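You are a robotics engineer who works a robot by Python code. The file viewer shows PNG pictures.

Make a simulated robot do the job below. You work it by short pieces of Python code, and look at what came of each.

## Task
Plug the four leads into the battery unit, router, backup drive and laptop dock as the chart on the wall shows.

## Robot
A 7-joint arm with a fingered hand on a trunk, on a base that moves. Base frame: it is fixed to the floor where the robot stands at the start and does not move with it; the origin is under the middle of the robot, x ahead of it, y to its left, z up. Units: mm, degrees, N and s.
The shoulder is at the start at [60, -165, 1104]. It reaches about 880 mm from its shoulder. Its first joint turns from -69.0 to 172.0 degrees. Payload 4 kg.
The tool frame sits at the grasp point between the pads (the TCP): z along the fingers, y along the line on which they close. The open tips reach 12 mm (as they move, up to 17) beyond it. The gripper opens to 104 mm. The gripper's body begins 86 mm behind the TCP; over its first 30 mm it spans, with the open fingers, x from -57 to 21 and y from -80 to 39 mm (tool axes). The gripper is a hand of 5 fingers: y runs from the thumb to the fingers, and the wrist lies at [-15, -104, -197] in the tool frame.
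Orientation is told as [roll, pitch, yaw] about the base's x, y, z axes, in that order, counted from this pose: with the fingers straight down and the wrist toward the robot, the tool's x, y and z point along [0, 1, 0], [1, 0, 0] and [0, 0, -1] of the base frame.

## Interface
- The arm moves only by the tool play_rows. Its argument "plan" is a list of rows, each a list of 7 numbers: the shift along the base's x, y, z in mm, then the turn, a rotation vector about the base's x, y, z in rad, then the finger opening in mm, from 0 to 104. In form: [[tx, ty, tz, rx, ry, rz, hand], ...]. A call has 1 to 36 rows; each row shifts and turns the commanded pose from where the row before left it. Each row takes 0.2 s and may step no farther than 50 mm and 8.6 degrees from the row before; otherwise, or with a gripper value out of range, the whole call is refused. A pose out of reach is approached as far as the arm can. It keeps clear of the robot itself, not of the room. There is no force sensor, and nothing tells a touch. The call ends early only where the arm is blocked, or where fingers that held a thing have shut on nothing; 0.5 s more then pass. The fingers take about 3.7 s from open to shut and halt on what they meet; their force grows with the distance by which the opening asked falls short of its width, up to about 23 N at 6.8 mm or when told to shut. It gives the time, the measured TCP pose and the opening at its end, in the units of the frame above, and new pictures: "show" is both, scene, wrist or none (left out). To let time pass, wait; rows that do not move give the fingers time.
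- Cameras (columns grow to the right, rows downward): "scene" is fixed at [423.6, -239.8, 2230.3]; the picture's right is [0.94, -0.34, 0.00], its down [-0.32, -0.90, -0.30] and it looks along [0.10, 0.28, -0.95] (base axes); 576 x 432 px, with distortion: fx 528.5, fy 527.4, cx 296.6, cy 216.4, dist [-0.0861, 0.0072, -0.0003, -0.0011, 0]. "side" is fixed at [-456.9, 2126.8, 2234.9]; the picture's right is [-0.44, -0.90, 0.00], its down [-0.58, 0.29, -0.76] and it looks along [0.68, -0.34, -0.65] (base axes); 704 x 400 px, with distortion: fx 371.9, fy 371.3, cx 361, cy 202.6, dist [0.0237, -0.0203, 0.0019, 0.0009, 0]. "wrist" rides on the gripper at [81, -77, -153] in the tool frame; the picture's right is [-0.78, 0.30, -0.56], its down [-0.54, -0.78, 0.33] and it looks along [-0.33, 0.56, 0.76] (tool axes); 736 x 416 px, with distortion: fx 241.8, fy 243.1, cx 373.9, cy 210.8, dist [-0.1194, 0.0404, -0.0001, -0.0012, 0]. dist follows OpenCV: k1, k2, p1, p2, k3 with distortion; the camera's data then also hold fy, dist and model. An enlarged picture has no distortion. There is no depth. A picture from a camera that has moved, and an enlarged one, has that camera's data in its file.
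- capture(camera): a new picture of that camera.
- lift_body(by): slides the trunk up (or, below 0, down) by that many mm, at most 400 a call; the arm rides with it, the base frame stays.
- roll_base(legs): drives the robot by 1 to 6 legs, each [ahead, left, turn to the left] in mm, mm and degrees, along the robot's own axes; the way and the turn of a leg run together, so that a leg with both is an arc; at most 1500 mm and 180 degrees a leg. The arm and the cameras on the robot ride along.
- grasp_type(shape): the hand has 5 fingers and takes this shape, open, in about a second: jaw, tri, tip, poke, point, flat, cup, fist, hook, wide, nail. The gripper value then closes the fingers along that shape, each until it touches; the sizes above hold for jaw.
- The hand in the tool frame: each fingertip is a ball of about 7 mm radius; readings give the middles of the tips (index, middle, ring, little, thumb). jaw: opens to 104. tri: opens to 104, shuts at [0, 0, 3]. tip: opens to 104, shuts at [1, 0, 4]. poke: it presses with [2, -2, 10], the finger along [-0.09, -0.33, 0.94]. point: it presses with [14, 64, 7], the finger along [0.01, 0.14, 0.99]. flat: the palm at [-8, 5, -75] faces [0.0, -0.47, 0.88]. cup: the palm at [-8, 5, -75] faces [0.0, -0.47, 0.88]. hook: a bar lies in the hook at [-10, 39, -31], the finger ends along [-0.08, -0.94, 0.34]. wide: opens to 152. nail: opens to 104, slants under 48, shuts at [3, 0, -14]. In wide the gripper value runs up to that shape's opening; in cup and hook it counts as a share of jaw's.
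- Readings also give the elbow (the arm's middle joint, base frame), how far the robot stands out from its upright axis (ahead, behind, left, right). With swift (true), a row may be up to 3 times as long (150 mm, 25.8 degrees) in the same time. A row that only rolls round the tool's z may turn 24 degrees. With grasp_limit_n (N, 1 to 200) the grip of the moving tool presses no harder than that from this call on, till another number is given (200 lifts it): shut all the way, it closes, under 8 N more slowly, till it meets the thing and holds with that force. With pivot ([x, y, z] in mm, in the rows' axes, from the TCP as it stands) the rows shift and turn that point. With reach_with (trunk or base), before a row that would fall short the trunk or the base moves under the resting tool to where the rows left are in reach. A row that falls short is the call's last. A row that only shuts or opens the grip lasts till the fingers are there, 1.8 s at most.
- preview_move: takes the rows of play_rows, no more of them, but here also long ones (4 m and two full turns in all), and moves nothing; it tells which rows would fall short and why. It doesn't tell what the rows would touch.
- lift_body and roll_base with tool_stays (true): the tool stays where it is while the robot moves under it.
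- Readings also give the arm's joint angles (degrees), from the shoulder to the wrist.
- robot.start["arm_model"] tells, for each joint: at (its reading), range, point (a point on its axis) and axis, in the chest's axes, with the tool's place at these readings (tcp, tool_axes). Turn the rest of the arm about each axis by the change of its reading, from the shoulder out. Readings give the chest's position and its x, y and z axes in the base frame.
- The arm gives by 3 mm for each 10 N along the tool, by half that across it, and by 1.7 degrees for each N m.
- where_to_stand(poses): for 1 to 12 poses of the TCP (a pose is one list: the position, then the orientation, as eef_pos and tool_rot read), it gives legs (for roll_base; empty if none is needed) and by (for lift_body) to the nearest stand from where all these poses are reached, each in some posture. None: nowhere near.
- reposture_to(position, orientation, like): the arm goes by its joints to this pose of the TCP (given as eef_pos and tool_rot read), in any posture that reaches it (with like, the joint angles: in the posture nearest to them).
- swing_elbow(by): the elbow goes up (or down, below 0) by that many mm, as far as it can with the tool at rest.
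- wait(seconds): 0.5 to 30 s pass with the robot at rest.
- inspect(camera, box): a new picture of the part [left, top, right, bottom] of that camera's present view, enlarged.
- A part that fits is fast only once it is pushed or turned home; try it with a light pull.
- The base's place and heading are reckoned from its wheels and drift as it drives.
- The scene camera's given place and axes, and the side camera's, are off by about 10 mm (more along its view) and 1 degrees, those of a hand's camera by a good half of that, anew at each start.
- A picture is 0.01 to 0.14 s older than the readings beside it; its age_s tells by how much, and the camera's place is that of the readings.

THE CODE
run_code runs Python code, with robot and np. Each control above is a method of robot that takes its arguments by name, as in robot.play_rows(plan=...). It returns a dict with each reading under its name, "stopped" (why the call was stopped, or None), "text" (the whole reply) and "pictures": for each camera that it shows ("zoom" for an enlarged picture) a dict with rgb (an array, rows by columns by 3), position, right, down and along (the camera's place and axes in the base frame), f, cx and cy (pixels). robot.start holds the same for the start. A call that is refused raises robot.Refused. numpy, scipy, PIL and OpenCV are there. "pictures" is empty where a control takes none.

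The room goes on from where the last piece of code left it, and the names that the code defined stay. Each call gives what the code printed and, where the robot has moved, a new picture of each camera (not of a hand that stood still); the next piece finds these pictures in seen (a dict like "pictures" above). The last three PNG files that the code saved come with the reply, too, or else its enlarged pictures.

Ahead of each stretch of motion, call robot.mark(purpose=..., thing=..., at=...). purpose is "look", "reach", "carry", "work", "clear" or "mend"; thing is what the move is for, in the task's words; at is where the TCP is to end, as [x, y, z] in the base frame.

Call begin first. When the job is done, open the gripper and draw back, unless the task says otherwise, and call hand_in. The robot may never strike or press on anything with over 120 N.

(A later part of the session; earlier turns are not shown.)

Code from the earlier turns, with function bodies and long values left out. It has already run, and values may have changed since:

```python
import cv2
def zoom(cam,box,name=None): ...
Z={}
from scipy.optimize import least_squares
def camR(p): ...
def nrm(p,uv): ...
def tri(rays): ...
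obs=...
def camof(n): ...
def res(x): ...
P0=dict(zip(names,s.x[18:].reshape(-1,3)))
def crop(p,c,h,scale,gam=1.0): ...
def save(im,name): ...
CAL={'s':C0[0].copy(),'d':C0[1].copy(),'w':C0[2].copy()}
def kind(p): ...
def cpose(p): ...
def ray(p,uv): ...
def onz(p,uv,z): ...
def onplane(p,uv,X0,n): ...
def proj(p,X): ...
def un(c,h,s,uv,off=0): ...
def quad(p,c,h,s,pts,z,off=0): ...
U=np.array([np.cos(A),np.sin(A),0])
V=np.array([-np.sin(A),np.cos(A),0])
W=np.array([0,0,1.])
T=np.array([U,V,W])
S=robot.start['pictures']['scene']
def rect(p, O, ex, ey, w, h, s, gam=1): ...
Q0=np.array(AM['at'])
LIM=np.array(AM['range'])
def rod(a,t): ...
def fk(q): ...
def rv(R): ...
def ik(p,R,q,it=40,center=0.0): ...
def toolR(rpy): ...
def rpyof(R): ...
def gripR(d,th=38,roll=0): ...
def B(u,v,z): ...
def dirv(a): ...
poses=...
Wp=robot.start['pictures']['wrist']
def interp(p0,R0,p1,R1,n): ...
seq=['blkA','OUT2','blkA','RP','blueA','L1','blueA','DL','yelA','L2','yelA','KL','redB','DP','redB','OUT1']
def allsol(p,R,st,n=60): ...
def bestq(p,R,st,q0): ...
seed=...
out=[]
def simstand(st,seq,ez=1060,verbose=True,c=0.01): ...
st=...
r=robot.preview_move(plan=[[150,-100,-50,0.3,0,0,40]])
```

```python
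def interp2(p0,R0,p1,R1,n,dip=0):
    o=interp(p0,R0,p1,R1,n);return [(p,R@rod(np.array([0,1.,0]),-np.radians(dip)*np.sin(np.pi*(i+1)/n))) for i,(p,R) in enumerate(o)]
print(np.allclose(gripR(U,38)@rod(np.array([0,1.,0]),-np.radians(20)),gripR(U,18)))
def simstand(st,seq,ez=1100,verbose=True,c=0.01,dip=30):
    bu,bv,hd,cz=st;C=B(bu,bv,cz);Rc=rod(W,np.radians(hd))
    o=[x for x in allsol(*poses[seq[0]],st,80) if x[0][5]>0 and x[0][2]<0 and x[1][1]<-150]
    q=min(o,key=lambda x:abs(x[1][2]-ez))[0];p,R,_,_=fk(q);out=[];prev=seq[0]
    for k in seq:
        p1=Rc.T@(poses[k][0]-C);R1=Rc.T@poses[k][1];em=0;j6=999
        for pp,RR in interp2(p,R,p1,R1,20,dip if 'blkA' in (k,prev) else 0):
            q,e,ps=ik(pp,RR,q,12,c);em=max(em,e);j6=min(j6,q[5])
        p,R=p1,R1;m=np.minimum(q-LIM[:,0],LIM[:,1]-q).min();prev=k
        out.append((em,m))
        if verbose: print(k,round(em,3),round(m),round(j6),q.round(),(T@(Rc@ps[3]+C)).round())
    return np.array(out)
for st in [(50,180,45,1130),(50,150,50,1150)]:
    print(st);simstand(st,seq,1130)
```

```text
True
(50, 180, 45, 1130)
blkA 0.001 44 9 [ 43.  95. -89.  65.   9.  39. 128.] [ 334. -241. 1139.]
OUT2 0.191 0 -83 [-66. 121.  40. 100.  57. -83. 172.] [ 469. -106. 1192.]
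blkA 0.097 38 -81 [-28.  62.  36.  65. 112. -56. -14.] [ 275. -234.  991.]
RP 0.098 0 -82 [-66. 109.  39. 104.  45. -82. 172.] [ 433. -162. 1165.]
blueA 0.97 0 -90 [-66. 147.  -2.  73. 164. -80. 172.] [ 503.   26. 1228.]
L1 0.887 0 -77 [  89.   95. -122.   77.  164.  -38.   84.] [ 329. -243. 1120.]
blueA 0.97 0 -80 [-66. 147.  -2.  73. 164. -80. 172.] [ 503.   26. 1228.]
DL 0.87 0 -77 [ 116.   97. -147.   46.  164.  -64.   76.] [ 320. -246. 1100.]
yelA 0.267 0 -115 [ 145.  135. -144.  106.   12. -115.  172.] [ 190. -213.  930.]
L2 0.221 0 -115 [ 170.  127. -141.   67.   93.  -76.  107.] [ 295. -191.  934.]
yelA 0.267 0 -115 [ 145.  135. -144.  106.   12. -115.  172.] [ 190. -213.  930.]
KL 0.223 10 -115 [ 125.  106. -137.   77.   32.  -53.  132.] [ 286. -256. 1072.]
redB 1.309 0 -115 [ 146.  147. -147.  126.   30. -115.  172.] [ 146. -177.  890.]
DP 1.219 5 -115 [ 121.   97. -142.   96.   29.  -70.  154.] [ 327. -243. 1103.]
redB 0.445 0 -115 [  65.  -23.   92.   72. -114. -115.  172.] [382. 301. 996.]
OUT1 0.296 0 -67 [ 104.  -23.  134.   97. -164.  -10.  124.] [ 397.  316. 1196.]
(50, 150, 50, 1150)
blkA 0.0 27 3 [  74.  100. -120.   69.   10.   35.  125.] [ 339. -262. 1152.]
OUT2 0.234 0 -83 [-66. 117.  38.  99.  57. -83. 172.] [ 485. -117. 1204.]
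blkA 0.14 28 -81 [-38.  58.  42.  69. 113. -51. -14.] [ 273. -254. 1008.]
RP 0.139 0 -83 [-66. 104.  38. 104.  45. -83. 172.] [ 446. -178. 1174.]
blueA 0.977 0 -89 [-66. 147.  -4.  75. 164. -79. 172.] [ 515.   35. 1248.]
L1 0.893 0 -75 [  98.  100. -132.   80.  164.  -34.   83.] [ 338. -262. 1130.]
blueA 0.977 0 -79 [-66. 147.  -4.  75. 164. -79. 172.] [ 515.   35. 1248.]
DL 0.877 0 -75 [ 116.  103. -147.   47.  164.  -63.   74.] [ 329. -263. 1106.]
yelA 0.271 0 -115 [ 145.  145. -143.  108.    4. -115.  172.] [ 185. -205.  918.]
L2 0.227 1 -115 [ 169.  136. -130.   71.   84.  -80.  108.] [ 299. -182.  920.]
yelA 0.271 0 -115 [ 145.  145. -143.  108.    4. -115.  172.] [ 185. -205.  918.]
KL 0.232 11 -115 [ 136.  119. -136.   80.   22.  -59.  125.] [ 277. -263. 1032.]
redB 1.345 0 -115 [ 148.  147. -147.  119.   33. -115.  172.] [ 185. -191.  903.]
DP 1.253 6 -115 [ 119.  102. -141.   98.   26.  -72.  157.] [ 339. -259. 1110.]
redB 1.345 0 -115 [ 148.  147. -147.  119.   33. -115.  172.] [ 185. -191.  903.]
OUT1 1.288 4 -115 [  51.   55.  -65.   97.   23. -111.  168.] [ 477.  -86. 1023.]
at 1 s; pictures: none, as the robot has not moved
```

```python
FL=np.array([0,.6,.8])
def arc(p0,R0,p1,R1,n,lift=50,dip=0):
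    out=[]
    for i,(p,R) in enumerate(interp(p0,R0,p1,R1,n)):
        s=np.sin(np.pi*(i+1)/n);s=max(s,0)**.7;a=np.cross(R@FL,-W);a/=np.linalg.norm(a)
        out.append((p+W*lift*s,rod(a,np.radians(dip)*s)@R))
    return out
def simstand(st,seq,ez=1100,verbose=True,c=0.01,dip=22):
    bu,bv,hd,cz=st;C=B(bu,bv,cz);Rc=rod(W,np.radians(hd))
    o=[x for x in allsol(*poses[seq[0]],st,80) if x[0][5]>0 and x[0][2]<0 and x[1][1]<-150]
    q=min(o,key=lambda x:abs(x[1][2]-ez))[0];out=[];prev=seq[0];print(q.round())
    for k in seq[1:]:
        em=0;j6=999
        for pp,RR in arc(*poses[prev],*poses[k],20,60,dip if 'blkA' in (k,prev) else 0):
            q,e,ps=ik(Rc.T@(pp-C),Rc.T@RR,q,12,c);em=max(em,e);j6=min(j6,q[5])
        m=np.minimum(q-LIM[:,0],LIM[:,1]-q).min();prev=k
        out.append((em,m))
        if verbose: print(k,round(em,3),round(m),round(j6),q.round(),(T@(Rc@ps[3]+C)).round())
    return np.array(out)
for st in [(50,180,45,1103),(50,160,50,1103)]:
    print(st);simstand(st,seq,1100)
```

```text
(50, 180, 45, 1103)
[  76.   99. -110.   68.  -10.   39.  141.]
OUT2 0.15 0 -87 [-66. 119.  43. 102.  55. -87. 172.] [ 465. -113. 1163.]
blkA 0.03 38 -86 [-28.  61.  42.  68. 106. -60. -10.] [ 272. -233.  960.]
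RP 0.054 0 -86 [-66. 108.  42. 105.  45. -86. 172.] [ 430. -165. 1137.]
blueA 1.408 0 -115 [-66. 147.  -2.  70. 164. -86. 172.] [ 504.   26. 1201.]
L1 0.895 0 -81 [ 61.  97. -93.  79. 164. -38.  87.] [ 325. -245. 1112.]
blueA 0.972 0 -86 [-66. 147.  -2.  70. 164. -86. 172.] [ 504.   26. 1201.]
DL 0.878 0 -82 [ 118.   96. -147.   42.  164.  -68.   77.] [ 328. -243. 1077.]
yelA 0.301 0 -115 [ 138.  131. -139.  109.   19. -115.  172.] [ 188. -233.  933.]
L2 0.27 2 -115 [ 168.  125. -139.   70.   95.  -77.  110.] [ 293. -201.  920.]
yelA 0.301 0 -115 [ 138.  131. -139.  109.   19. -115.  172.] [ 188. -233.  933.]
KL 0.271 21 -115 [ 114.  105. -126.   79.   35.  -55.  131.] [ 284. -259. 1063.]
redB 1.327 0 -115 [ 145.  147. -147.  129.   28. -115.  172.] [ 143. -178.  864.]
DP 1.248 4 -115 [ 129.  100. -143.   98.   29.  -75.  146.] [ 314. -247. 1060.]
redB 1.327 0 -115 [ 145.  147. -147.  129.   28. -115.  172.] [ 143. -178.  864.]
OUT1 1.281 0 -115 [ 117.   43. -147.   91.   72.  -79.  172.] [ 493.  -23. 1204.]
(50, 160, 50, 1103)
[  83.  106. -115.   72.  -14.   37.  143.]
OUT2 0.151 0 -91 [-66. 113.  45. 104.  53. -91. 172.] [ 474. -127. 1150.]
blkA 0.031 33 -89 [-33.  55.  53.  72. 100. -62.  -7.] [ 272. -234.  942.]
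RP 0.049 0 -90 [-66. 102.  44. 107.  42. -90. 172.] [ 438. -177. 1124.]
blueA 1.382 0 -115 [-66. 147.  -4.  68. 164. -89. 172.] [ 515.   45. 1201.]
L1 0.882 0 -86 [  71.  103. -104.   83.  164.  -36.   87.] [ 329. -256. 1116.]
blueA 0.958 0 -89 [-66. 147.  -4.  68. 164. -89. 172.] [ 515.   45. 1201.]
DL 0.866 0 -86 [ 119.  100. -147.   38.  164.  -71.   75.] [ 345. -246. 1065.]
yelA 0.318 0 -115 [ 133.  138. -133.  112.   18. -115.  172.] [ 182. -237.  926.]
L2 0.287 10 -115 [ 160.  129. -129.   74.   93.  -78.  112.] [ 294. -206.  909.]
yelA 0.318 0 -115 [ 133.  138. -133.  112.   18. -115.  172.] [ 182. -237.  926.]
KL 0.289 28 -115 [ 108.  111. -119.   82.   33.  -56.  132.] [ 283. -270. 1060.]
redB 1.358 0 -115 [ 147.  147. -147.  124.   28. -115.  172.] [ 180. -184.  860.]
DP 1.278 9 -115 [ 130.  109. -138.  100.   25.  -79.  142.] [ 311. -255. 1027.]
redB 1.358 0 -115 [ 147.  147. -147.  124.   28. -115.  172.] [ 180. -184.  860.]
OUT1 1.31 0 -115 [ 119.   49. -147.   93.   70.  -82.  172.] [ 502.  -40. 1198.]
at 1 s; pictures: none, as the robot has not moved
```

```python
def sim2(st,seq,q,c=0.02,start=None):
    bu,bv,hd,cz=st;C=B(bu,bv,cz);Rc=rod(W,np.radians(hd))
    if start: 
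        p,R,_,_=fk(q);poses['st']=(Rc@p+C,Rc@R)
    else: q=bestq(*poses[seq[0]],st,q)[0]
    prev=seq[0]
    for k in seq[1:]:
        em=0;j6=999
        for pp,RR in arc(*poses[prev],*poses[k],20,60,0):
            q,e,ps=ik(Rc.T@(pp-C),Rc.T@RR,q,12,c);em=max(em,e);j6=min(j6,abs(q[5]))
        m=np.minimum(q-LIM[:,0],LIM[:,1]-q).min();prev=k
        print('  ',k,round(em,3),round(m),round(j6),q.round(),(T@(Rc@ps[3]+C)).round())
for st in [(50,170,45,1140),(70,220,30,1120)]:
    print(st);sim2(st,['st']+seq[:4],Q0,start=1);sim2(st,seq[4:],seed['blueA'])
```

```text
(50, 170, 45, 1140)
   blkA 0.229 0 46 [ 149.  116. -147.   66.  116.  -51.  -15.] [ 275. -248. 1010.]
   OUT2 0.0 1 26 [  64.   61.  -83.  100.   31. -103.  171.] [ 461. -123. 1063.]
   blkA 0.0 51 1 [ -3.  96. -51.  66.  23.  39. 119.] [ 352. -240. 1161.]
   RP 0.0 0 5 [ 73.  72. -97. 103.  33. -93. 172.] [ 434. -171. 1102.]
   L1 0.0 3 34 [ 112.   95. -144.   77.  -20.   36.  -94.] [ 329. -253. 1117.]
   blueA 0.0 3 33 [  79.   30. -104.   61.  -66.  112.   78.] [ 514.   57. 1076.]
   DL 0.001 3 51 [  53.   73. -144.   14.   49.   84. -118.] [ 401. -194. 1062.]
   yelA 0.001 12 52 [  47.   94.  -85.  106. -112.  103.   38.] [ 340. -248. 1143.]
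   L2 0.0 20 39 [  90.   94. -127.   68.   -8.   44. -104.] [ 336. -250. 1128.]
   yelA 0.0 13 39 [  40.   94.  -78.  106. -112.  102.   39.] [ 341. -247. 1146.]
   KL 0.0 23 43 [  35.   98.  -74.   78. -141.   43.  -25.] [ 330. -252. 1167.]
   redB 0.0 22 53 [  87.   43. -120.  102.  -59.   93.   98.] [ 512.  -17. 1117.]
   DP 0.0 15 69 [ 105.   93. -131.   96. -149.   69.  -21.] [ 341. -247. 1126.]
   redB 0.0 21 78 [  86.   43. -118.  102.  -60.   94.   99.] [ 511.  -20. 1112.]
   OUT1 0.0 13 89 [ 101.   45. -134.   96. -124.   89.   11.] [ 507.  -33. 1176.]
(70, 220, 30, 1120)
   blkA 0.093 0 34 [  70.   81. -100.   60.  164.  -43.  -37.] [ 306. -236. 1092.]
   OUT2 0.0 6 19 [  72.   50.  -89.   99.   30. -102.  166.] [ 440. -115. 1049.]
   blkA 0.0 3 19 [ 62.  81. -90.  60. 161. -43. -36.] [ 303. -237. 1087.]
   RP 0.0 12 19 [ 66.  60. -82. 101.  27. -95. 160.] [ 398. -165. 1048.]
   L1 0.0 39 37 [  79.   79. -108.   72.  -22.   42.  -91.] [ 317. -231. 1099.]
   blueA 0.0 5 37 [  85.   17. -114.   62.  -61.  110.   75.] [ 503.   70. 1086.]
   DL 0.071 0 54 [  62.   59. -117.    2.   12.   89. -112.] [ 388. -164. 1022.]
   yelA 0.634 0 87 [  65.   33. -146.    2.  -71.  102.  -14.] [455. -39. 981.]
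   L2 0.669 0 87 [  64.   50.  -82.    2.  -26.   87. -107.] [ 426. -121. 1021.]
   yelA 0.669 0 88 [  65.   33. -130.    2.  -86.  102.  -14.] [456. -37. 983.]
   KL 0.602 0 37 [  73.   50. -106.    2.  -80.   37. -103.] [ 436. -119. 1046.]
   redB 0.757 0 45 [  59.  -10. -147.    2.  -45.  115.   50.] [419. 205. 937.]
   DP 0.748 0 52 [  77.   34. -130.    2.  -79.   52.  -79.] [ 478.  -36. 1043.]
   redB 0.748 0 62 [  59.  -10. -147.    2.  -45.  115.   50.] [419. 205. 937.]
   OUT1 0.723 0 84 [  76.   -6. -146.    2.  -89.   84.  -38.] [ 468.  195. 1025.]
at 1 s; pictures: none, as the robot has not moved
```

```python
robot.mark(purpose='reach',thing='black lead',at=[52.,490.,1085.])
r=robot.roll_base(legs=[[0,182,0],[0,0,43]]);print(r['text'])
ST=r
def cur(r=None):
    r=r or ST;return np.array(r['eef_pos'],float),toolR(r['tool_rot'])
def rowsof(path,p0,R0,g):
    rows=[];gs=np.broadcast_to(g,(len(path),))
    for (p,R),gg in zip(path,gs):
        rows.append([float(x) for x in np.r_[p-p0,rv(R@R0.T),gg]]);p0,R0=p,R
    return rows
p0,R0=cur()
pa=(B(648,-185,880),gripR(V,35))
path=interp(p0,R0,*pa,14)+[(B(648,-180,804),gripR(V,35))]+arc(B(648,-180,804),gripR(V,35),B(728,54,840),gripR(U,35),12)
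print(robot.preview_move(plan=rowsof(path,p0,R0,40))['text'])
```

```text
t: 4.3
eef_pos: [50.8, 498.7, 1085.3]
tool_rot: [0.0, 0.1, 42.9]
finger_gap: 103.8
shape: tip
fingertips: [[1.2, 57.9, 2.6], [-8.8, -4.0, -47.2], [-25.0, -6.6, -56.7], [-36.4, -8.0, -61.7], [0.5, -59.8, 2.1]]
joint angles: [125.9, -10.1, -72.2, 113.8, 96.4, -106.8, 124.7]
elbow: [296.9, 345.7, 1303.9]
trunk travel left (down, up): [-599.0, 311.0]
robot x, y, heading: [0.9, 188.4, 42.8]
stands out: [408.0, 240.0, 240.0, 240.0]
chest position: [1.4, 189.4, 1103.0]
chest axes: [[0.732, 0.6813, -0.0017], [-0.6813, 0.732, -0.0002], [0.0011, 0.0013, 1.0]]
would fall short: row 3, 4, 5, 6, 7, 8, 9, 10, 11, 12, 13, 14, 15, 16, 17, 18, 19, 20, 21, 22, 23, 24, 25, 26, 27 (row 3: joint 4 at its end (1 is at the shoulder); short by 15.0 mm and 1.0 degrees; another posture of the arm reaches the last pose; with reach_with the robot looks for a place from which the rows are in reach)
fingertips at the last pose, as now bent (base frame): [[700.0, 204.0, 839.0], [647.0, 253.0, 874.0], [629.0, 251.0, 872.0], [616.0, 248.0, 870.0], [665.0, 317.0, 839.0]]
at 4 s; pictures: scene, wrist, side
```

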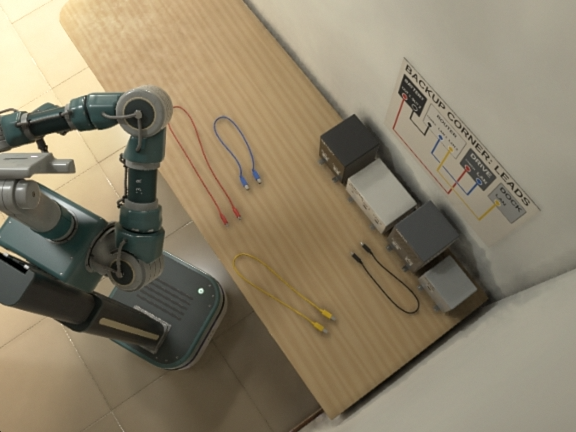

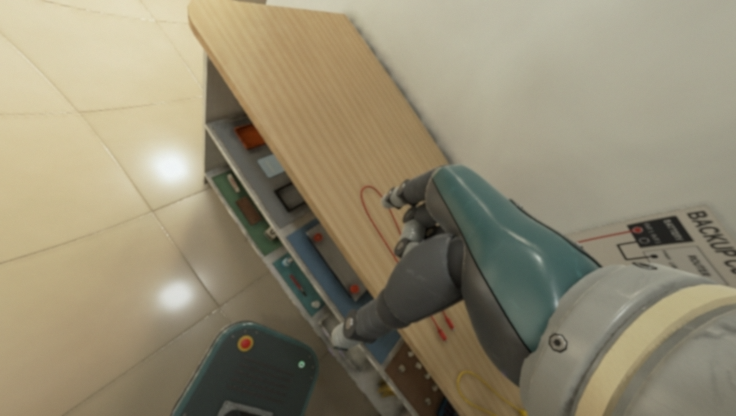

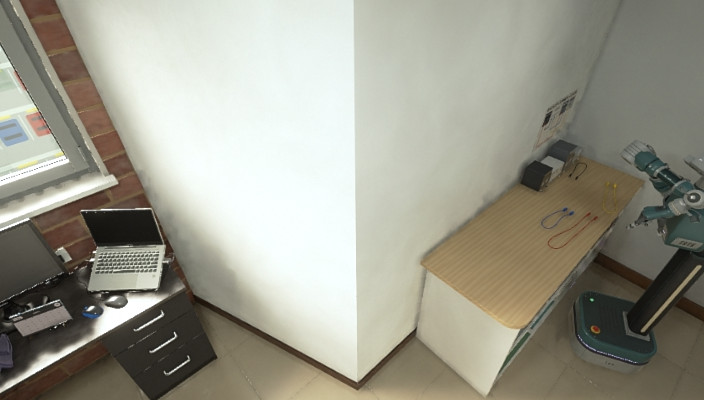

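```python
from scipy.interpolate import CubicSpline, PchipInterpolator
from scipy.spatial.transform import RotationSpline
def spline(wps,step=40,dang=7.0,ease=True):
    # wps: list of (p,R), smooth path through them, rows limited to step mm / dang deg
    d=[max(np.linalg.norm(b[0]-a[0])/step,np.degrees(np.linalg.norm(rv(b[1]@a[1].T)))/dang,1e-3) for a,b in zip(wps[:-1],wps[1:])]
    t=np.r_[0,np.cumsum(d)]
    cs=PchipInterpolator(t,np.array([T@w[0] for w in wps]))
    Rm=wps[len(wps)//2][1]
    rs=PchipInterpolator(t,np.array([rv(w[1]@Rm.T) for w in wps]))
    tt=np.linspace(0,t[-1],400);P=cs(tt)@T;Rs=[cv2.Rodrigues(x)[0]@Rm for x in rs(tt)]
    c=np.r_[0,np.cumsum([max(np.linalg.norm(P[i+1]-P[i])/step,np.degrees(np.linalg.norm(rv(Rs[i+1]@Rs[i].T)))/dang,1e-9) for i in range(399)])]
    n=int(np.ceil(c[-1]+(1 if ease and c[-1]>2 else 0)));w=np.ones(n)
    if ease and c[-1]>2: w[0]=w[-1]=.5
    s=np.interp(np.cumsum(w)/w.sum()*c[-1],c,tt)
    return [(cs(x)@T,cv2.Rodrigues(rs(x))[0]@Rm) for x in s]
def preview(path,g=30):
    p0,R0=cur()
    if len(path)>36: path=[path[int(round(i))] for i in np.linspace(0,len(path)-1,36)]
    print(robot.preview_move(plan=rowsof(path,p0,R0,g))['text'].split('\n')[0])
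p0,R0=cur()
w1=(np.array([330,520,1040.]),toolR([8,0,35]))
w2=(B(590,60,950),toolR([22,0,20]))
pa=(B(648,-180,860),gripR(V,35))
pg=(B(648,-180,804),gripR(V,35))
path=spline([(p0,R0),w1,w2,pa,pg],48)
print(len(path));preview(path)
for th in (30,35):
  pg=(B(648,-180,804),gripR(V,th))
  for dip in (0,20):
    for v in (54,-24):
        print(th,dip,v);preview(path[::2]+[pg]+arc(*pg,B(728,v,840),gripR(U,th),16,50,dip))
```

```text
22
every row is in reach
30 0 54
every row is in reach
30 0 -24
every row is in reach
30 20 54
every row is in reach
30 20 -24
every row is in reach
35 0 54
every row is in reach
35 0 -24
every row is in reach
35 20 54
every row is in reach
35 20 -24
every row is in reach
at 4 s; pictures: scene, wrist, side
```

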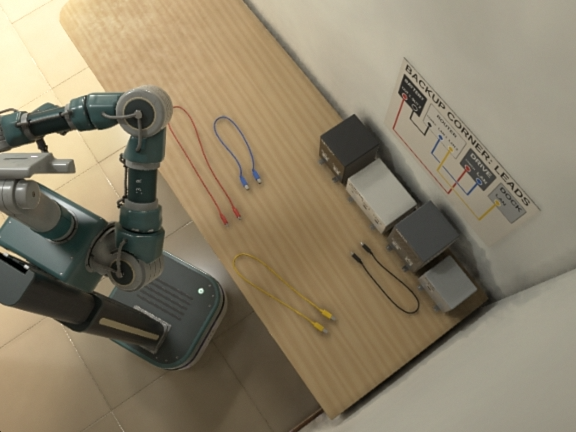

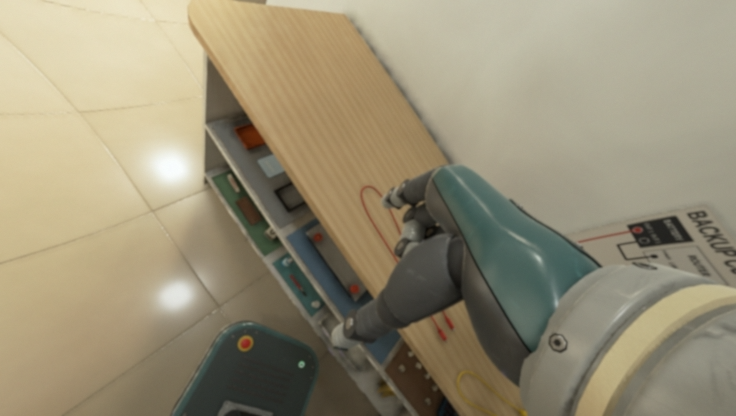

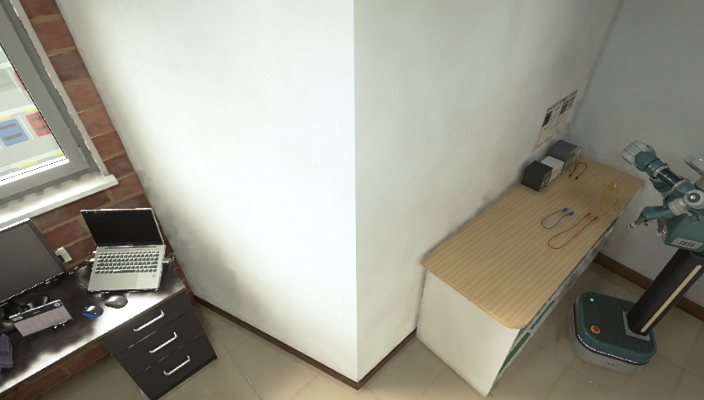

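```python
CMD=cur();G=103.
LOG=[]
def play(path,g=None,show='none',**kw):
    global ST,CMD,G
    if g is None: g=G
    gs=np.broadcast_to(g,(len(path),)).astype(float)
    for i in range(0,len(path),36):
        r=robot.play_rows(plan=rowsof(path[i:i+36],*CMD,gs[i:i+36]),show=show,**kw)
        ST=r;CMD=path[i:i+36][-1];G=float(gs[i:i+36][-1])
        if r['stopped']: print('STOPPED',r['text']);CMD=cur();break
    status();return r
def status():
    r=ST;p,R=cur()
    print('t',r['t'],'uvz',T@p,'err',T@(p-CMD[0]),'rot err',T@np.degrees(rv(R@CMD[1].T)),'gap',r['finger_gap'],'idx',r['fingertips'][0],'thumb',r['fingertips'][4])
    print('  q',r['joint angles'],'elbow',(T@np.array(r['elbow'])).round(),'chest',r['chest position'],r['robot x, y, heading'])
    extra=[l for l in r['text'].split('\n') if l.split(':')[0] not in robot.start]
    if extra: print('  ',extra)
w2=(B(590,20,935),toolR([24,0,19]))
robot.mark(purpose='reach',thing='black lead',at=[float(x) for x in pg[0]])
path=spline([CMD,w1,w2],45)
play(path,np.linspace(100,32,len(path)))
def full(cam):
    return robot.capture(camera=cam)['pictures'][cam]
def zat(cam,X,mag=6,F=None):
    F=F or full(cam);h,w=F['rgb'].shape[:2];c=proj(F,X)[0];hw,hh=w/mag/2*.9,h/mag/2*.9
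    c=np.clip(c,[hw,hh],[w-hw,h-hh])
    p=zoom(cam,[c[0]-hw,c[1]-hh,c[0]+hw,c[1]+hh]);p['tcp']=cur();p['tips']=np.array(ST['fingertips']);return p
Z['w2a']=zat('wrist',B(748,65,825),3);save(Z['w2a']['rgb'],'a.png')
Z['w2b']=zat('wrist',B(748,-60,825),3);save(Z['w2b']['rgb'],'b.png')
Z['w2c']=zat('wrist',B(490,160,800),2.5);save(Z['w2c']['rgb'],'c.png')
```

```text
t 8.9 uvz [589.94  17.62 938.  ] err [-0.06 -2.38  3.  ] rot err [-0.09 -0.2   0.3 ] gap 31.8 idx [0.3, 23.3, 4.6] thumb [-0.6, -24.2, 2.9]
  q [111.4, 111.1, -104.0, 126.1, 78.1, -57.1, 49.5] elbow [ 238. -269. 1060.] chest [2.7, 186.4, 1103.1] [0.9, 188.4, 42.8]
   ["joints allow a turn about the tool's z of: [130.0, -200.0]"]
at 9 s; pictures: scene, wrist, side, a.png, b.png, c.png
```

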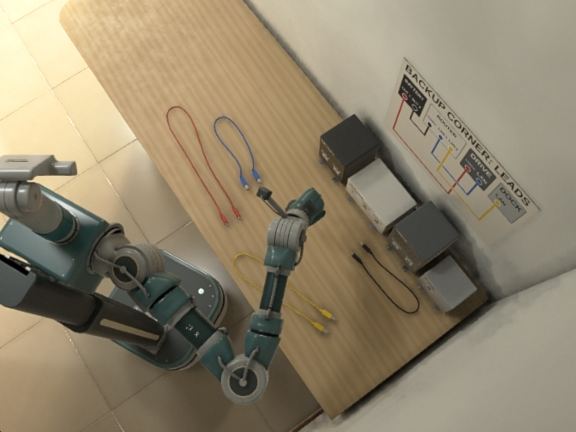

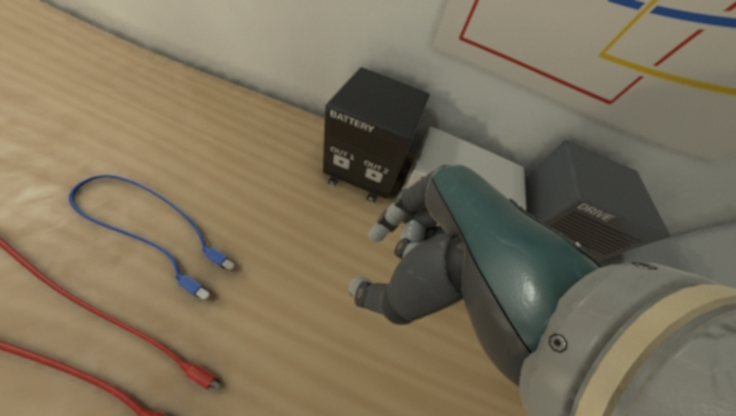

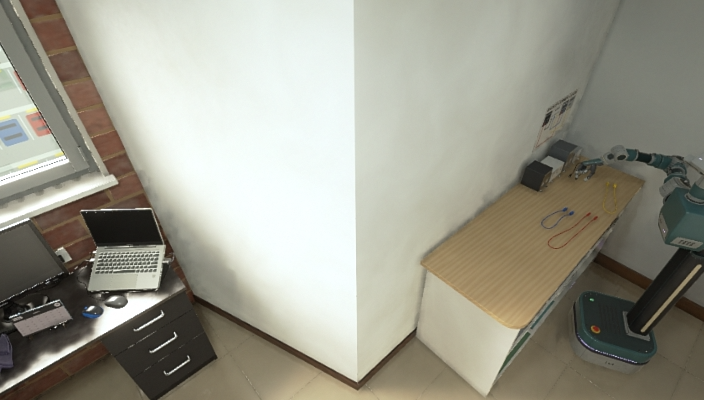

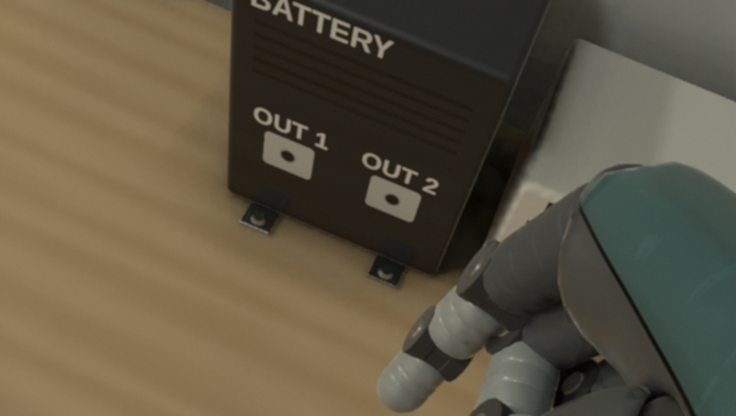

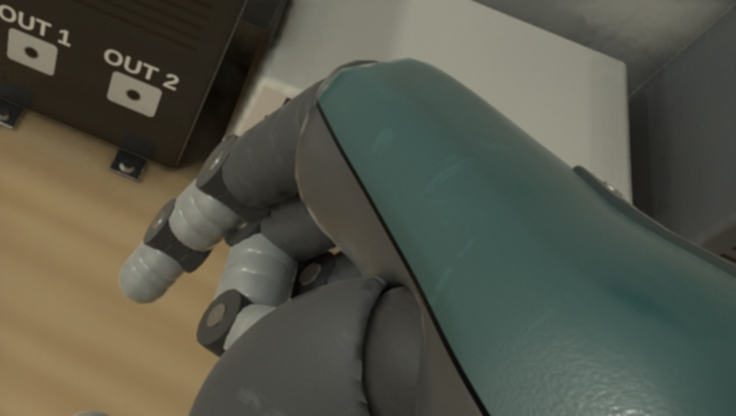

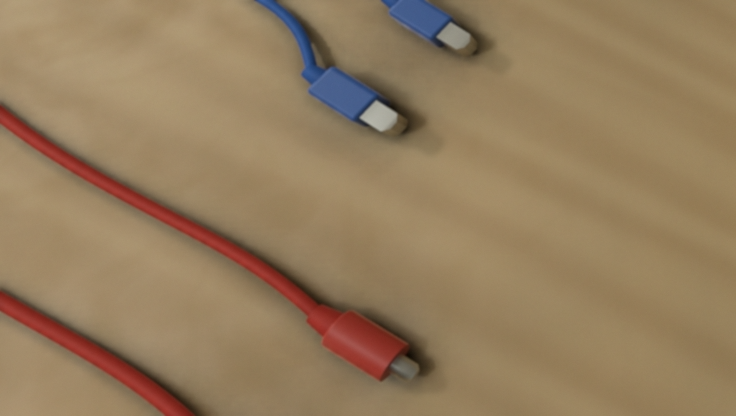

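```python
Z['w2d']=zat('wrist',B(748,80,830),6);Z['w2e']=zat('wrist',B(540,185,802),5)
Z['s2']=zat('scene',cur()[0]+cur()[1]@np.array([30,-40,-120]),4)
Z['d2']=zat('side',cur()[0]+cur()[1]@np.array([0,0,-40]),6)
def camtool(p,tcp):
    return tcp[1].T@(p['position']-tcp[0]),tcp[1].T@camR(p)
print(camtool(Z['w2d'],cur()),camtool(seen['wrist'],cur()),camtool(Wp,cur(robot.start)))
print(robot.capture(camera='wrist')['text'])
pa=(B(647,-172,858),gripR(V,35))
play(spline([CMD,(B(635,-130,895),toolR([32,0,17])),pa],40))
Z['w3a']=zat('wrist',B(665,-175,800),3.5);save(Z['w3a']['rgb'],'a.png')
Z['w3b']=zat('wrist',B(748,-20,830),3);save(Z['w3b']['rgb'],'b.png')
save(np.vstack([Z['w2d']['rgb'],Z['w2e']['rgb']]),'c.png')
print(camtool(Z['w3a'],cur()))
```

```text
(array([  80.96,  -76.25, -150.8 ]), array([[-0.78, -0.53, -0.33],
       [ 0.3 , -0.78,  0.55],
       [-0.56,  0.33,  0.76]])) (array([  80.96,  -76.25, -150.8 ]), array([[-0.78, -0.53, -0.33],
       [ 0.3 , -0.78,  0.55],
       [-0.56,  0.33,  0.76]])) (array([  81.8 ,  -76.63, -154.52]), array([[-0.78, -0.53, -0.34],
       [ 0.29, -0.78,  0.56],
       [-0.56,  0.33,  0.76]]))
taken
t 10.6 uvz [ 645.87 -171.11  860.7 ] err [-1.13  0.89  2.7 ] rot err [-0.   0.1  0.1] gap 31.8 idx [0.3, 23.3, 4.6] thumb [-0.6, -24.2, 2.9]
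  q [121.6, 116.5, -118.5, 86.1, 111.8, -52.9, -1.2] elbow [ 220. -271. 1024.] chest [3.2, 186.0, 1103.9] [0.9, 188.4, 42.8]
   ["joints allow a turn about the tool's z of: [160.0, -60.0]"]
(array([  82.78,  -77.24, -152.94]), array([[-0.77, -0.54, -0.34],
       [ 0.3 , -0.78,  0.56],
       [-0.56,  0.33,  0.76]]))
at 11 s; pictures: scene, wrist, side, a.png, b.png, c.png
```

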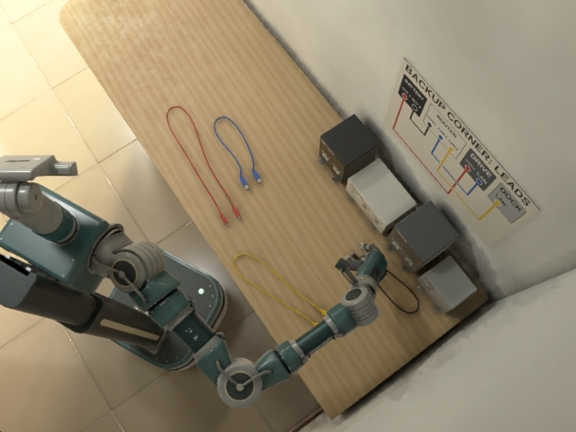

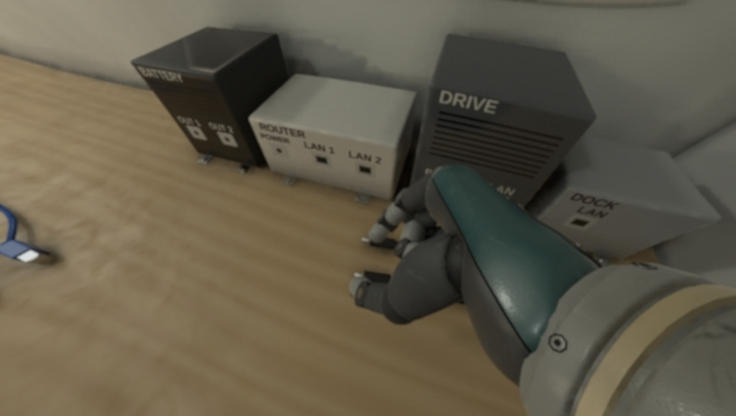

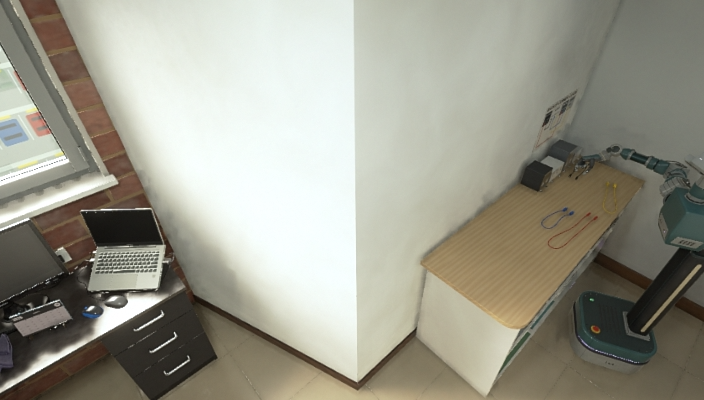

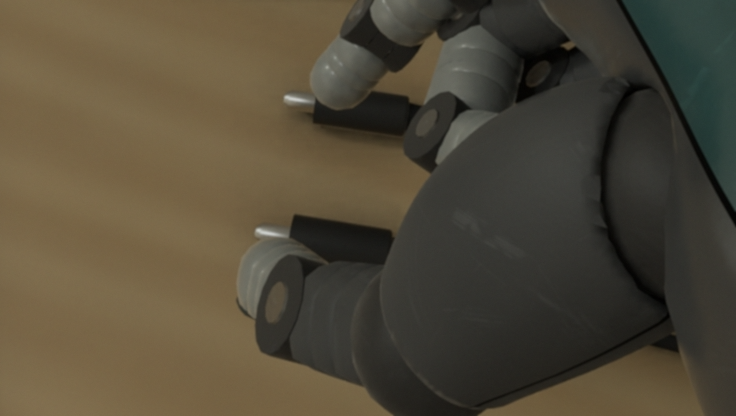

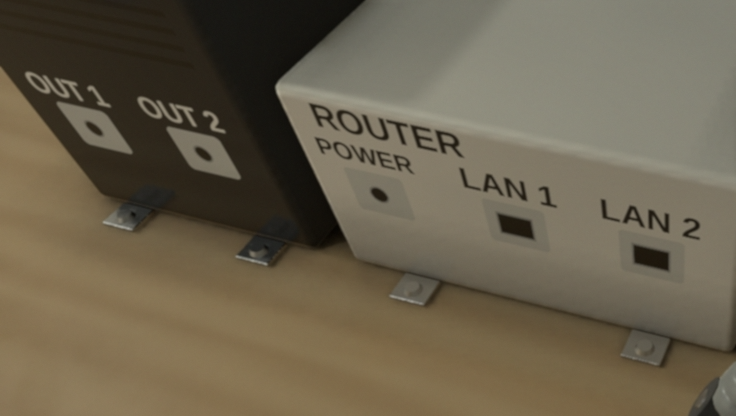

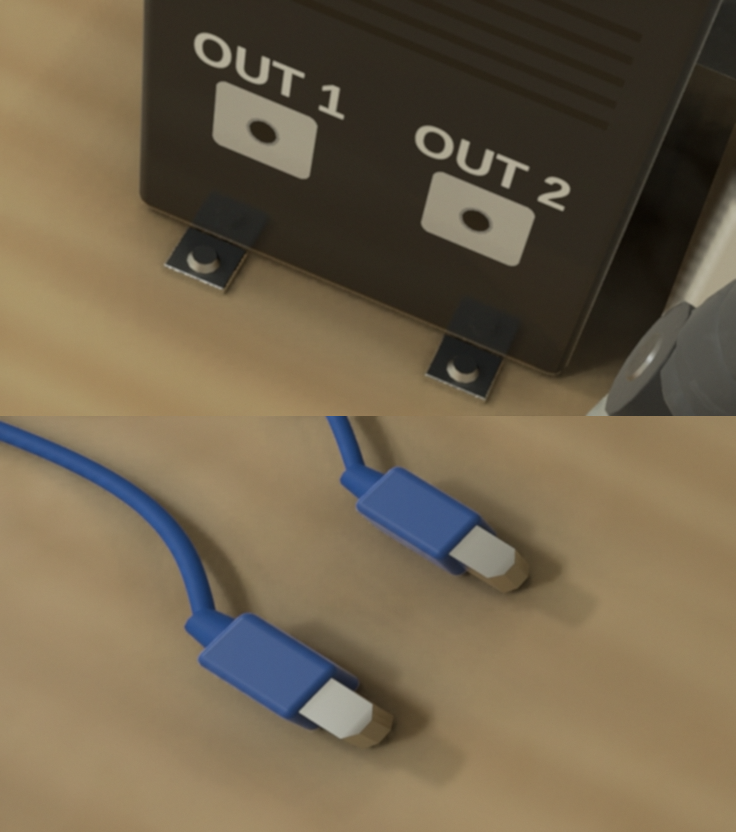

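```python
SOCK=['OUT1','OUT2','RP','L1','L2','DP','DL','KL']
P=dict(P0)
def findsock(p,X0,half=16,s=10):
    im=rect(p,X0,-V,W,half,half,s);g=cv2.GaussianBlur(im.mean(2).astype(np.float32),(0,0),1.5)
    best=None
    for th in np.linspace(g.min(),np.percentile(g,90),8)[2:-1]:
        n,lab,stt,cen=cv2.connectedComponentsWithStats((g<th).astype(np.uint8))
        for i in range(1,n):
            x,y,w,h,a=stt[i]
            if x>0 and y>0 and x+w<g.shape[1] and y+h<g.shape[0] and 15*s*s<a<170*s*s and a>.65*w*h:
                d=np.linalg.norm(cen[i]-half*s)
                if best is None or d<best[0]-20: best=(d,lab==i)
    if best is None: return None,im
    m=best[1].astype(np.uint8);ring=(cv2.dilate(m,np.ones((55,55)))>0)&~(cv2.dilate(m,np.ones((31,31)))>0)
    th=(np.median(g[m>0])+np.median(g[ring]))/2;mm=(g<th)&(cv2.dilate(m,np.ones((31,31)))>0)
    ys,xs=np.nonzero(mm);cx,cy=xs.mean(),ys.mean();X=X0-V*(cx/s-half)+W*(half-cy/s)
    im=im.copy();cv2.drawMarker(im,(int(cx),int(cy)),(255,0,0),0,20,1)
    return proj(p,X)[0],im
STOPS={}
def regstop(i,r_tcp,cmd,pic):
    STOPS[i]=dict(tcp=r_tcp,cmd=cmd,cam=(np.array(pic['position']),camR(pic)))
regstop(0,cur(robot.start),cur(robot.start),Wp);regstop(2,Z['w2d']['tcp'],w2,Z['w2d']);regstop(3,cur(),CMD,Z['w3a'])
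for n in Z:
    if n[0]=='w': Z[n]['stop']=0 if n[1]=='_' else int(n[1])
F=full('wrist')
for k in ['OUT1','OUT2','RP','L1','L2','KL']:
    Z['w3'+k]=zat('wrist',P[k],6,F);Z['w3'+k]['stop']=3;obs[k].append(('w3'+k,0,0))
obs['OUT1'].append(('w2d',262,131));obs['OUT2'].append(('w2d',476,220))
ims=[]
for k in SOCK:
    new=[]
    for n,u,v in obs[k]:
        X0=onplane(Z[n],(u,v),P[k],U) if u else P[k]
        uv,im=findsock(Z[n],X0);ims.append(cv2.resize(im,(150,150)))
        print(k,n,(u,v),uv,None if uv is None else T@(onplane(Z[n],uv,P[k],U)-P[k]))
        if k=='KL' and n=='w_drv': continue
        if uv is not None: new.append((n,*uv))
        elif u: new.append((n,u,v))
    obs[k]=new
while len(ims)%8: ims.append(ims[0]*0)
save(np.vstack([np.hstack(ims[i:i+8]) for i in range(0,len(ims),8)]),'a.png')
Z['w3c']=zat('wrist',B(668,-165,800),5.0,F);Z['w3c']['stop']=3;save(crop(Z['w3c'],(368,208),(368,208),1.5,.7),'b.png')
save(crop(Z['s_bk'],(180,110),70,6,.7),'c.png')
```

```text
OUT1 s_bat (119, 283) [118.73 283.86] [-0.    0.36 -1.8 ]
OUT1 w_bat (177, 191) [176.51 190.75] [-0.    0.2  -0.15]
OUT1 d_dev (260, 320) [259.55 321.45] [0.   3.32 1.23]
OUT1 w3OUT1 (0, 0) [357.12 200.16] [-0.    2.48  3.37]
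OUT1 w2d (262, 131) [262.36 131.66] [-0.    2.58  1.75]
OUT2 s_bat (185, 364) [183.74 365.47] [ 0.    0.6  -2.75]
OUT2 w_bat (282, 251) [281.72 251.4 ] [ 0.   -0.04 -0.31]
OUT2 d_dev (284, 301) [283.19 301.06] [-0.    1.55  0.45]
OUT2 w3OUT2 (0, 0) [362.96 203.56] [-0.    3.13  3.23]
OUT2 w2d (476, 220) [475.31 220.3 ] [0.   2.87 1.5 ]
RP s_rt (135, 132) [134.61 131.36] [-0.    0.13 -0.85]
RP w_bat (424, 333) [423.95 333.46] [0.   0.42 0.01]
RP d_dev (319, 271) [317.64 271.42] [0.   3.77 1.78]
RP w3RP (0, 0) [364.52 199.16] [0.   2.81 3.94]
L1 s_rt (209, 223) [207.81 223.34] [ 0.    0.44 -2.43]
L1 w_bat (516, 386) [516.24 386.62] [ 0.    0.01 -0.01]
L1 d_dev (342, 251) [341.64 250.81] [0.   0.83 0.53]
L1 w3L1 (0, 0) [356.95 196.67] [-0.    3.51  3.85]
L2 s_rt (278, 309) [277.01 310.29] [ 0.    0.12 -2.1 ]
L2 w_drv (192, 178) [191.89 178.6 ] [ 0.   -0.25 -0.27]
L2 d_dev (364, 233) [363.4  232.08] [0.   0.8  0.55]
L2 w3L2 (0, 0) [352.34 193.06] [-0.    3.4   3.98]
DP s_drv (143, 77) [143.16  77.15] [-0.   -0.27 -0.45]
DP w_drv (309, 246) [309.33 246.36] [ 0.    0.09 -0.01]
DP d_dev (398, 203) [397.11 203.11] [0.   2.55 1.58]
DL s_drv (211, 160) [209.22 160.22] [-0.    0.55 -2.08]
DL w_drv (382, 288) [381.59 288.04] [ 0.    0.27 -0.09]
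DL d_dev (420, 185) [419.2  184.01] [-0.    0.47  0.58]
KL s_drv (318, 296) [316.82 295.46] [ 0.    0.56 -0.96]
KL w_drv (487, 349) [486.36 347.99] [0.   1.2  0.14]
KL d_dev (454, 154) [453.3  154.78] [0.   1.52 0.8 ]
KL w3KL (0, 0) [361.4 185.4] [0.   4.91 4.84]
at 11 s; pictures: a.png, b.png, c.png
```

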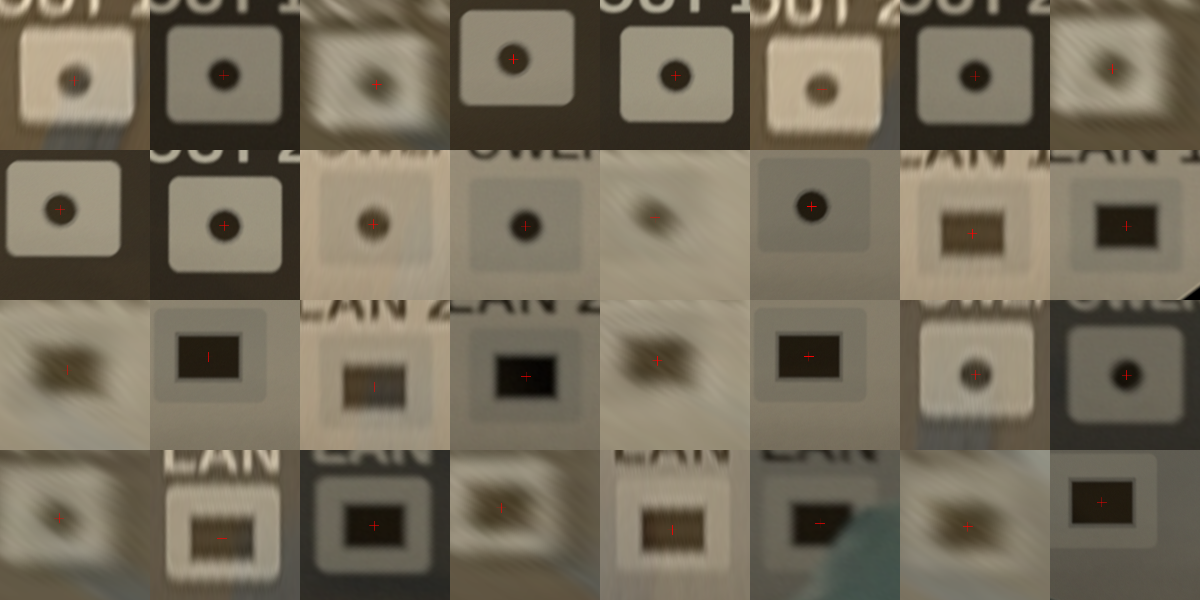

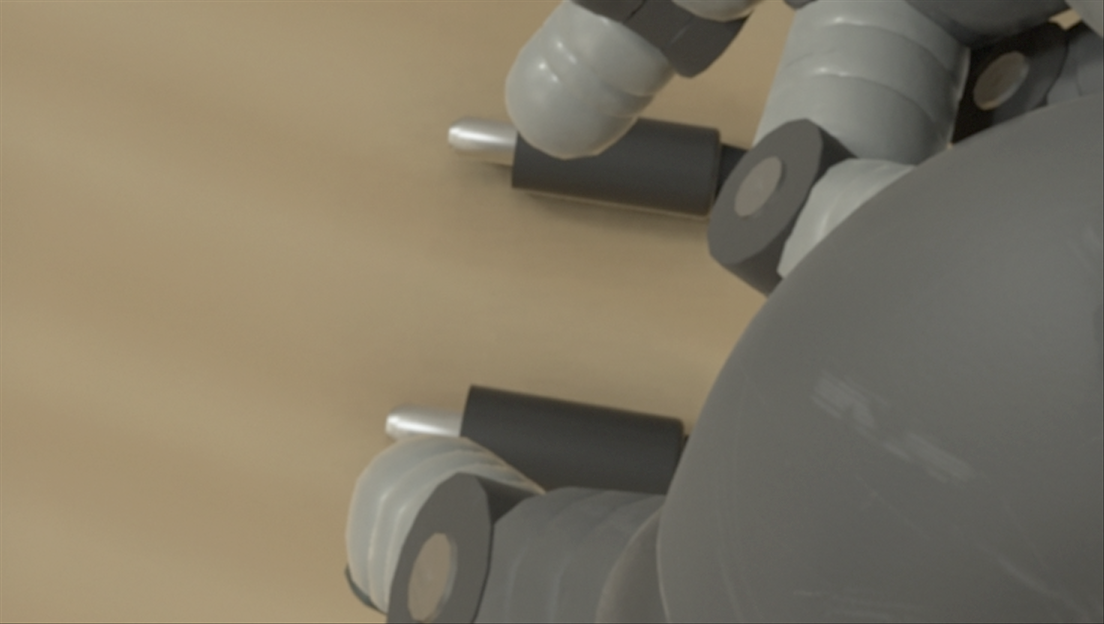

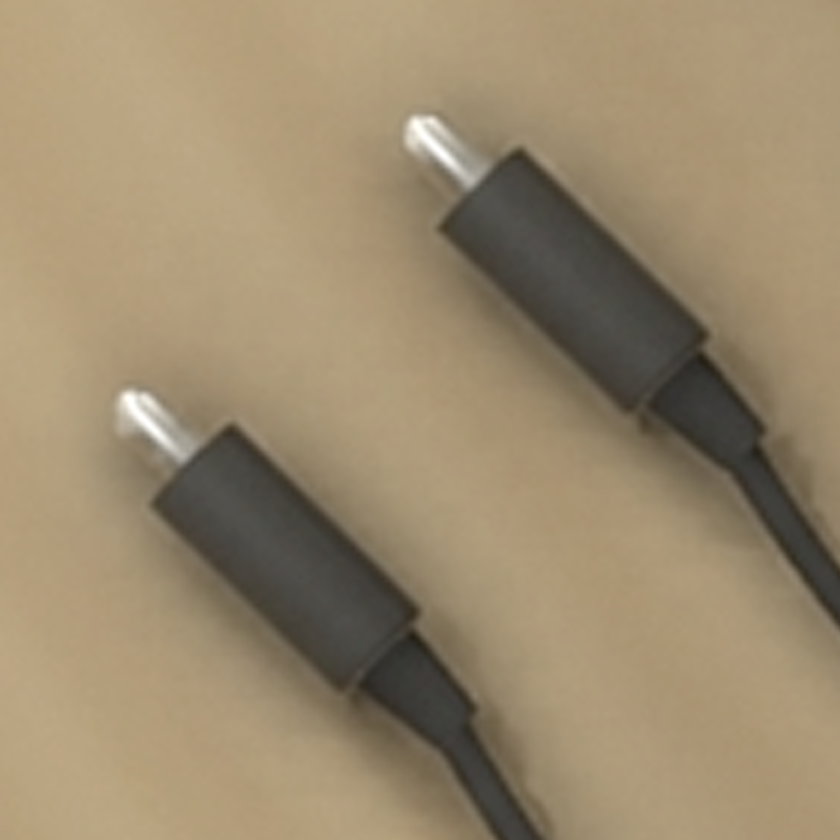

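```python
for k in ['blkA','blkB','blueA','blueB','redA','redB','yelA','yelB']: obs['~'+k]=obs.pop(k)
obs['blkAf']=[('s_bk',190.2,71.3),('w3c',344,97.3)];obs['blkAr']=[('s_bk',221.3,102.3),('w3c',476.7,114.7)];obs['blkAt']=[('s_bk',178.8,60.2),('w3c',298,89.3)]
obs['blkBf']=[('s_bk',142,117.2),('w3c',308.7,290)];obs['blkBr']=[('s_bk',173.3,149),('w3c',450.7,312.7)];obs['blkBt']=[('s_bk',130.3,106),('w3c',256.7,282.7)]
obs['bs1']=[('s_bat',93,313),('w_bat',117,258),('d_dev',249,360),('w2d',204,253)]
obs['bs2']=[('s_bat',178,418),('w_bat',253,329),('d_dev',281,334),('w2d',464,362)]
obs['rs1'].append(('w3b',413,287));obs['rs2'].append(('w3b',646,346))
obs['bA1']=[('s_rb',386.6,109.6),('w_plug',421.8,143),('w2e',477,110)]
obs['bA2']=[('s_rb',371.6,117),('w_plug',413,160),('w2e',450,137)]
tipobs=[('w3c',380,62,np.array([0.3,23.3,4.6]),.7),('w3c',280,340,np.array([-0.6,-24.2,2.9]),1.5)]
HE_p=np.array([81,-77,-153.]);HE_R=camR(dict(right=[-0.777,0.298,-0.556],down=[-0.535,-0.778,0.332],along=[-0.333,0.555,0.762]))
def expm(w): return cv2.Rodrigues(np.array(w,float))[0]
def stop_prior(s):
    Rc=s['cam'][1]@HE_R.T
    R0=s['cmd'][1];R=expm((rv(s['tcp'][1]@R0.T)+rv(Rc@R0.T))*.25)@R0
    pc=s['cam'][0]-R@HE_p
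    return (s['cmd'][0]*2+s['tcp'][0]+pc)/4,R
HE=np.zeros(6)
def wcam(tp,he=None):
    he=HE if he is None else he
    return tp[0]+tp[1]@(HE_p+he[:3]),tp[1]@HE_R@expm(he[3:])
_cp0=cpose
def cpose(p):
    if 'pose' in p: return p['pose']
    if kind(p)=='w':
        if 'stop' in p and p['stop'] in STOPS:
            s=STOPS[p['stop']];return wcam(s.get('est') or stop_prior(s))
        return wcam(CMD)
    return _cp0(p)
def BA(verbose=True):
    global HE
    nm=list(obs);sid=[i for i in STOPS if any(Z[n].get('stop')==i and n[0]=='w' for k in nm for n,_,_ in obs[k])];pri=[stop_prior(STOPS[i]) for i in sid]
    fixed={'s':(S['position'],camR(S)),'d':(Z['d_dev']['position'],camR(Z['d_dev']))}
    O=[(i,{'s':0,'d':1}[n[0]] if n[0]!='w' else 2+sid.index(Z[n]['stop']),nrm(Z[n],(u,v))[:2],Z[n]['f']/(3 if k[0]=='~' else .5 if k in SOCK else 1.3)) for i,k in enumerate(nm) for n,u,v in obs[k]]
    oi=np.array([o[0] for o in O]);oc=np.array([o[1] for o in O]);ox=np.array([o[2] for o in O]);ow=np.array([o[3] for o in O])
    n6=6*(3+len(sid));si=[nm.index(k) for k in SOCK];sc=[nm.index(k) for k in ['bs1','bs2','rs1','rs2','ds1','ds2','ks1','ks2']]
    def f(x):
        c=x[:n6].reshape(-1,6);X=x[n6:].reshape(-1,3);cams=[];r=[]
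        for j,k in enumerate('sd'):
            o,R=fixed[k];cams.append((o+R@c[j,:3],R@expm(c[j,3:])));r+=[c[j,:3]/[8,8,12],c[j,3:]/np.radians(.7)]
        r+=[c[2,:3]/4,c[2,3:]/np.radians(.4)]
        for j,i in enumerate(sid):
            d=c[3+j];cams.append(wcam((pri[j][0]+d[:3],expm(d[3:])@pri[j][1]),c[2]))
            r+=[d[:3]/([6,6,1.] if i==0 else 1.),d[3:]/np.radians([.2,.2,1] if i==0 else .2)]
        Co=np.array([a for a,b in cams]);CR=np.array([b for a,b in cams])
        q=np.einsum('ni,nij->nj',X[oi]-Co[oc],CR[oc]);e=((q[:,:2]/q[:,2:]-ox)*ow[:,None]).ravel()
        o,R=wcam((np.zeros(3),np.eye(3)),c[2])
        for n,u,v,Xt,sg in tipobs:
            q=R.T@(Xt-o);r.append((q[:2]-nrm(Z[n],(u,v))[:2]*q[2])/sg)
        Xs=X[si];r.append((Xs[:,2]-Xs[:,2].mean())/.1);r.append((X[sc,2]-X[sc,2].mean())/.3)
        d=Xs[-1]-Xs[0];nn=np.cross(d,W);nn/=np.linalg.norm(nn);r.append((Xs-Xs.mean(0))@nn/.1)
        return np.concatenate([e]+r)
    x0=np.r_[CAL['s'],CAL['d'],HE,np.zeros(6*len(sid)),np.concatenate([P[k] if k in P else tri([ray(Z[n],(u,v)) for n,u,v in obs[k]])[0] for k in nm])]
    s=least_squares(f,x0,loss='soft_l1',f_scale=2,x_scale='jac');c=s.x[:n6].reshape(-1,6)
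    CAL['s'],CAL['d'],HE=c[0],c[1],c[2]
    for j,i in enumerate(sid): STOPS[i]['est']=(pri[j][0]+c[3+j,:3],expm(c[3+j,3:])@pri[j][1])
    P.update(dict(zip(nm,s.x[n6:].reshape(-1,3))))
    print('cost',s.cost,'n',len(s.fun),'HE',HE[:3],np.degrees(HE[3:]))
    e=s.fun[:2*len(O)].reshape(-1,2);lab=[(k,n) for k in nm for n,_,_ in obs[k]]
    print('big',[(l,x.round(1)) for l,x in zip(lab,e) if np.abs(x).max()>2.5])
    for i in sid: print('stop',i,'est-cmd',T@(STOPS[i]['est'][0]-STOPS[i]['cmd'][0]),T@np.degrees(rv(STOPS[i]['est'][1]@STOPS[i]['cmd'][1].T)))
    for k in (nm if verbose else SOCK): print(k,T@P[k])
BA()
```

```text
cost 12.411298407439585 n 258 HE [-0.25  1.56 -2.45] [-0.    0.18  0.09]
big []
stop 0 est-cmd [2.06 3.53 0.5 ] [-0.07 -0.07 -0.38]
stop 2 est-cmd [ 0.01 -1.68  1.02] [-0.13 -0.06  0.14]
stop 3 est-cmd [-0.52  1.22  1.47] [0.03 0.04 0.  ]
bs1 [743.47 116.05 801.24]
bs2 [743.63  46.91 801.25]
rs1 [742.98 -27.57 801.13]
rs2 [ 742.41 -129.97  801.15]
ds1 [ 742.14 -205.92  801.18]
ds2 [ 742.1  -278.16  801.14]
ks1 [ 741.93 -344.26  801.23]
ks2 [ 741.47 -413.51  801.17]
OUT1 [749.82 107.08 843.87]
OUT2 [749.74  55.07 843.86]
RP [749.58 -22.98 843.85]
L1 [749.46 -79.   843.86]
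L2 [ 749.36 -131.03  843.87]
DP [ 749.19 -214.09  843.86]
DL [ 749.08 -270.17  843.86]
KL [ 748.9  -359.24  843.86]
~blkA [ 689.9  -170.92  805.75]
~blkB [ 650.27 -175.65  806.56]
~blueA [563.6  188.75 807.72]
~blueB [523.2  192.98 807.77]
~redA [454.42 127.66 804.93]
~redB [414.56 130.91 805.57]
~yelA [ 491.97 -252.73  806.83]
~yelB [ 454.59 -267.15  806.64]
blkAf [ 688.94 -156.16  802.81]
blkAr [ 691.36 -182.39  806.11]
blkAt [ 687.26 -147.14  804.1 ]
blkBf [ 649.27 -162.03  803.61]
blkBr [ 652.05 -187.68  805.94]
blkBt [ 647.78 -152.62  803.52]
bA1 [565.87 174.69 812.98]
bA2 [558.13 175.94 812.54]
at 11 s; pictures: none, as the robot has not moved
```

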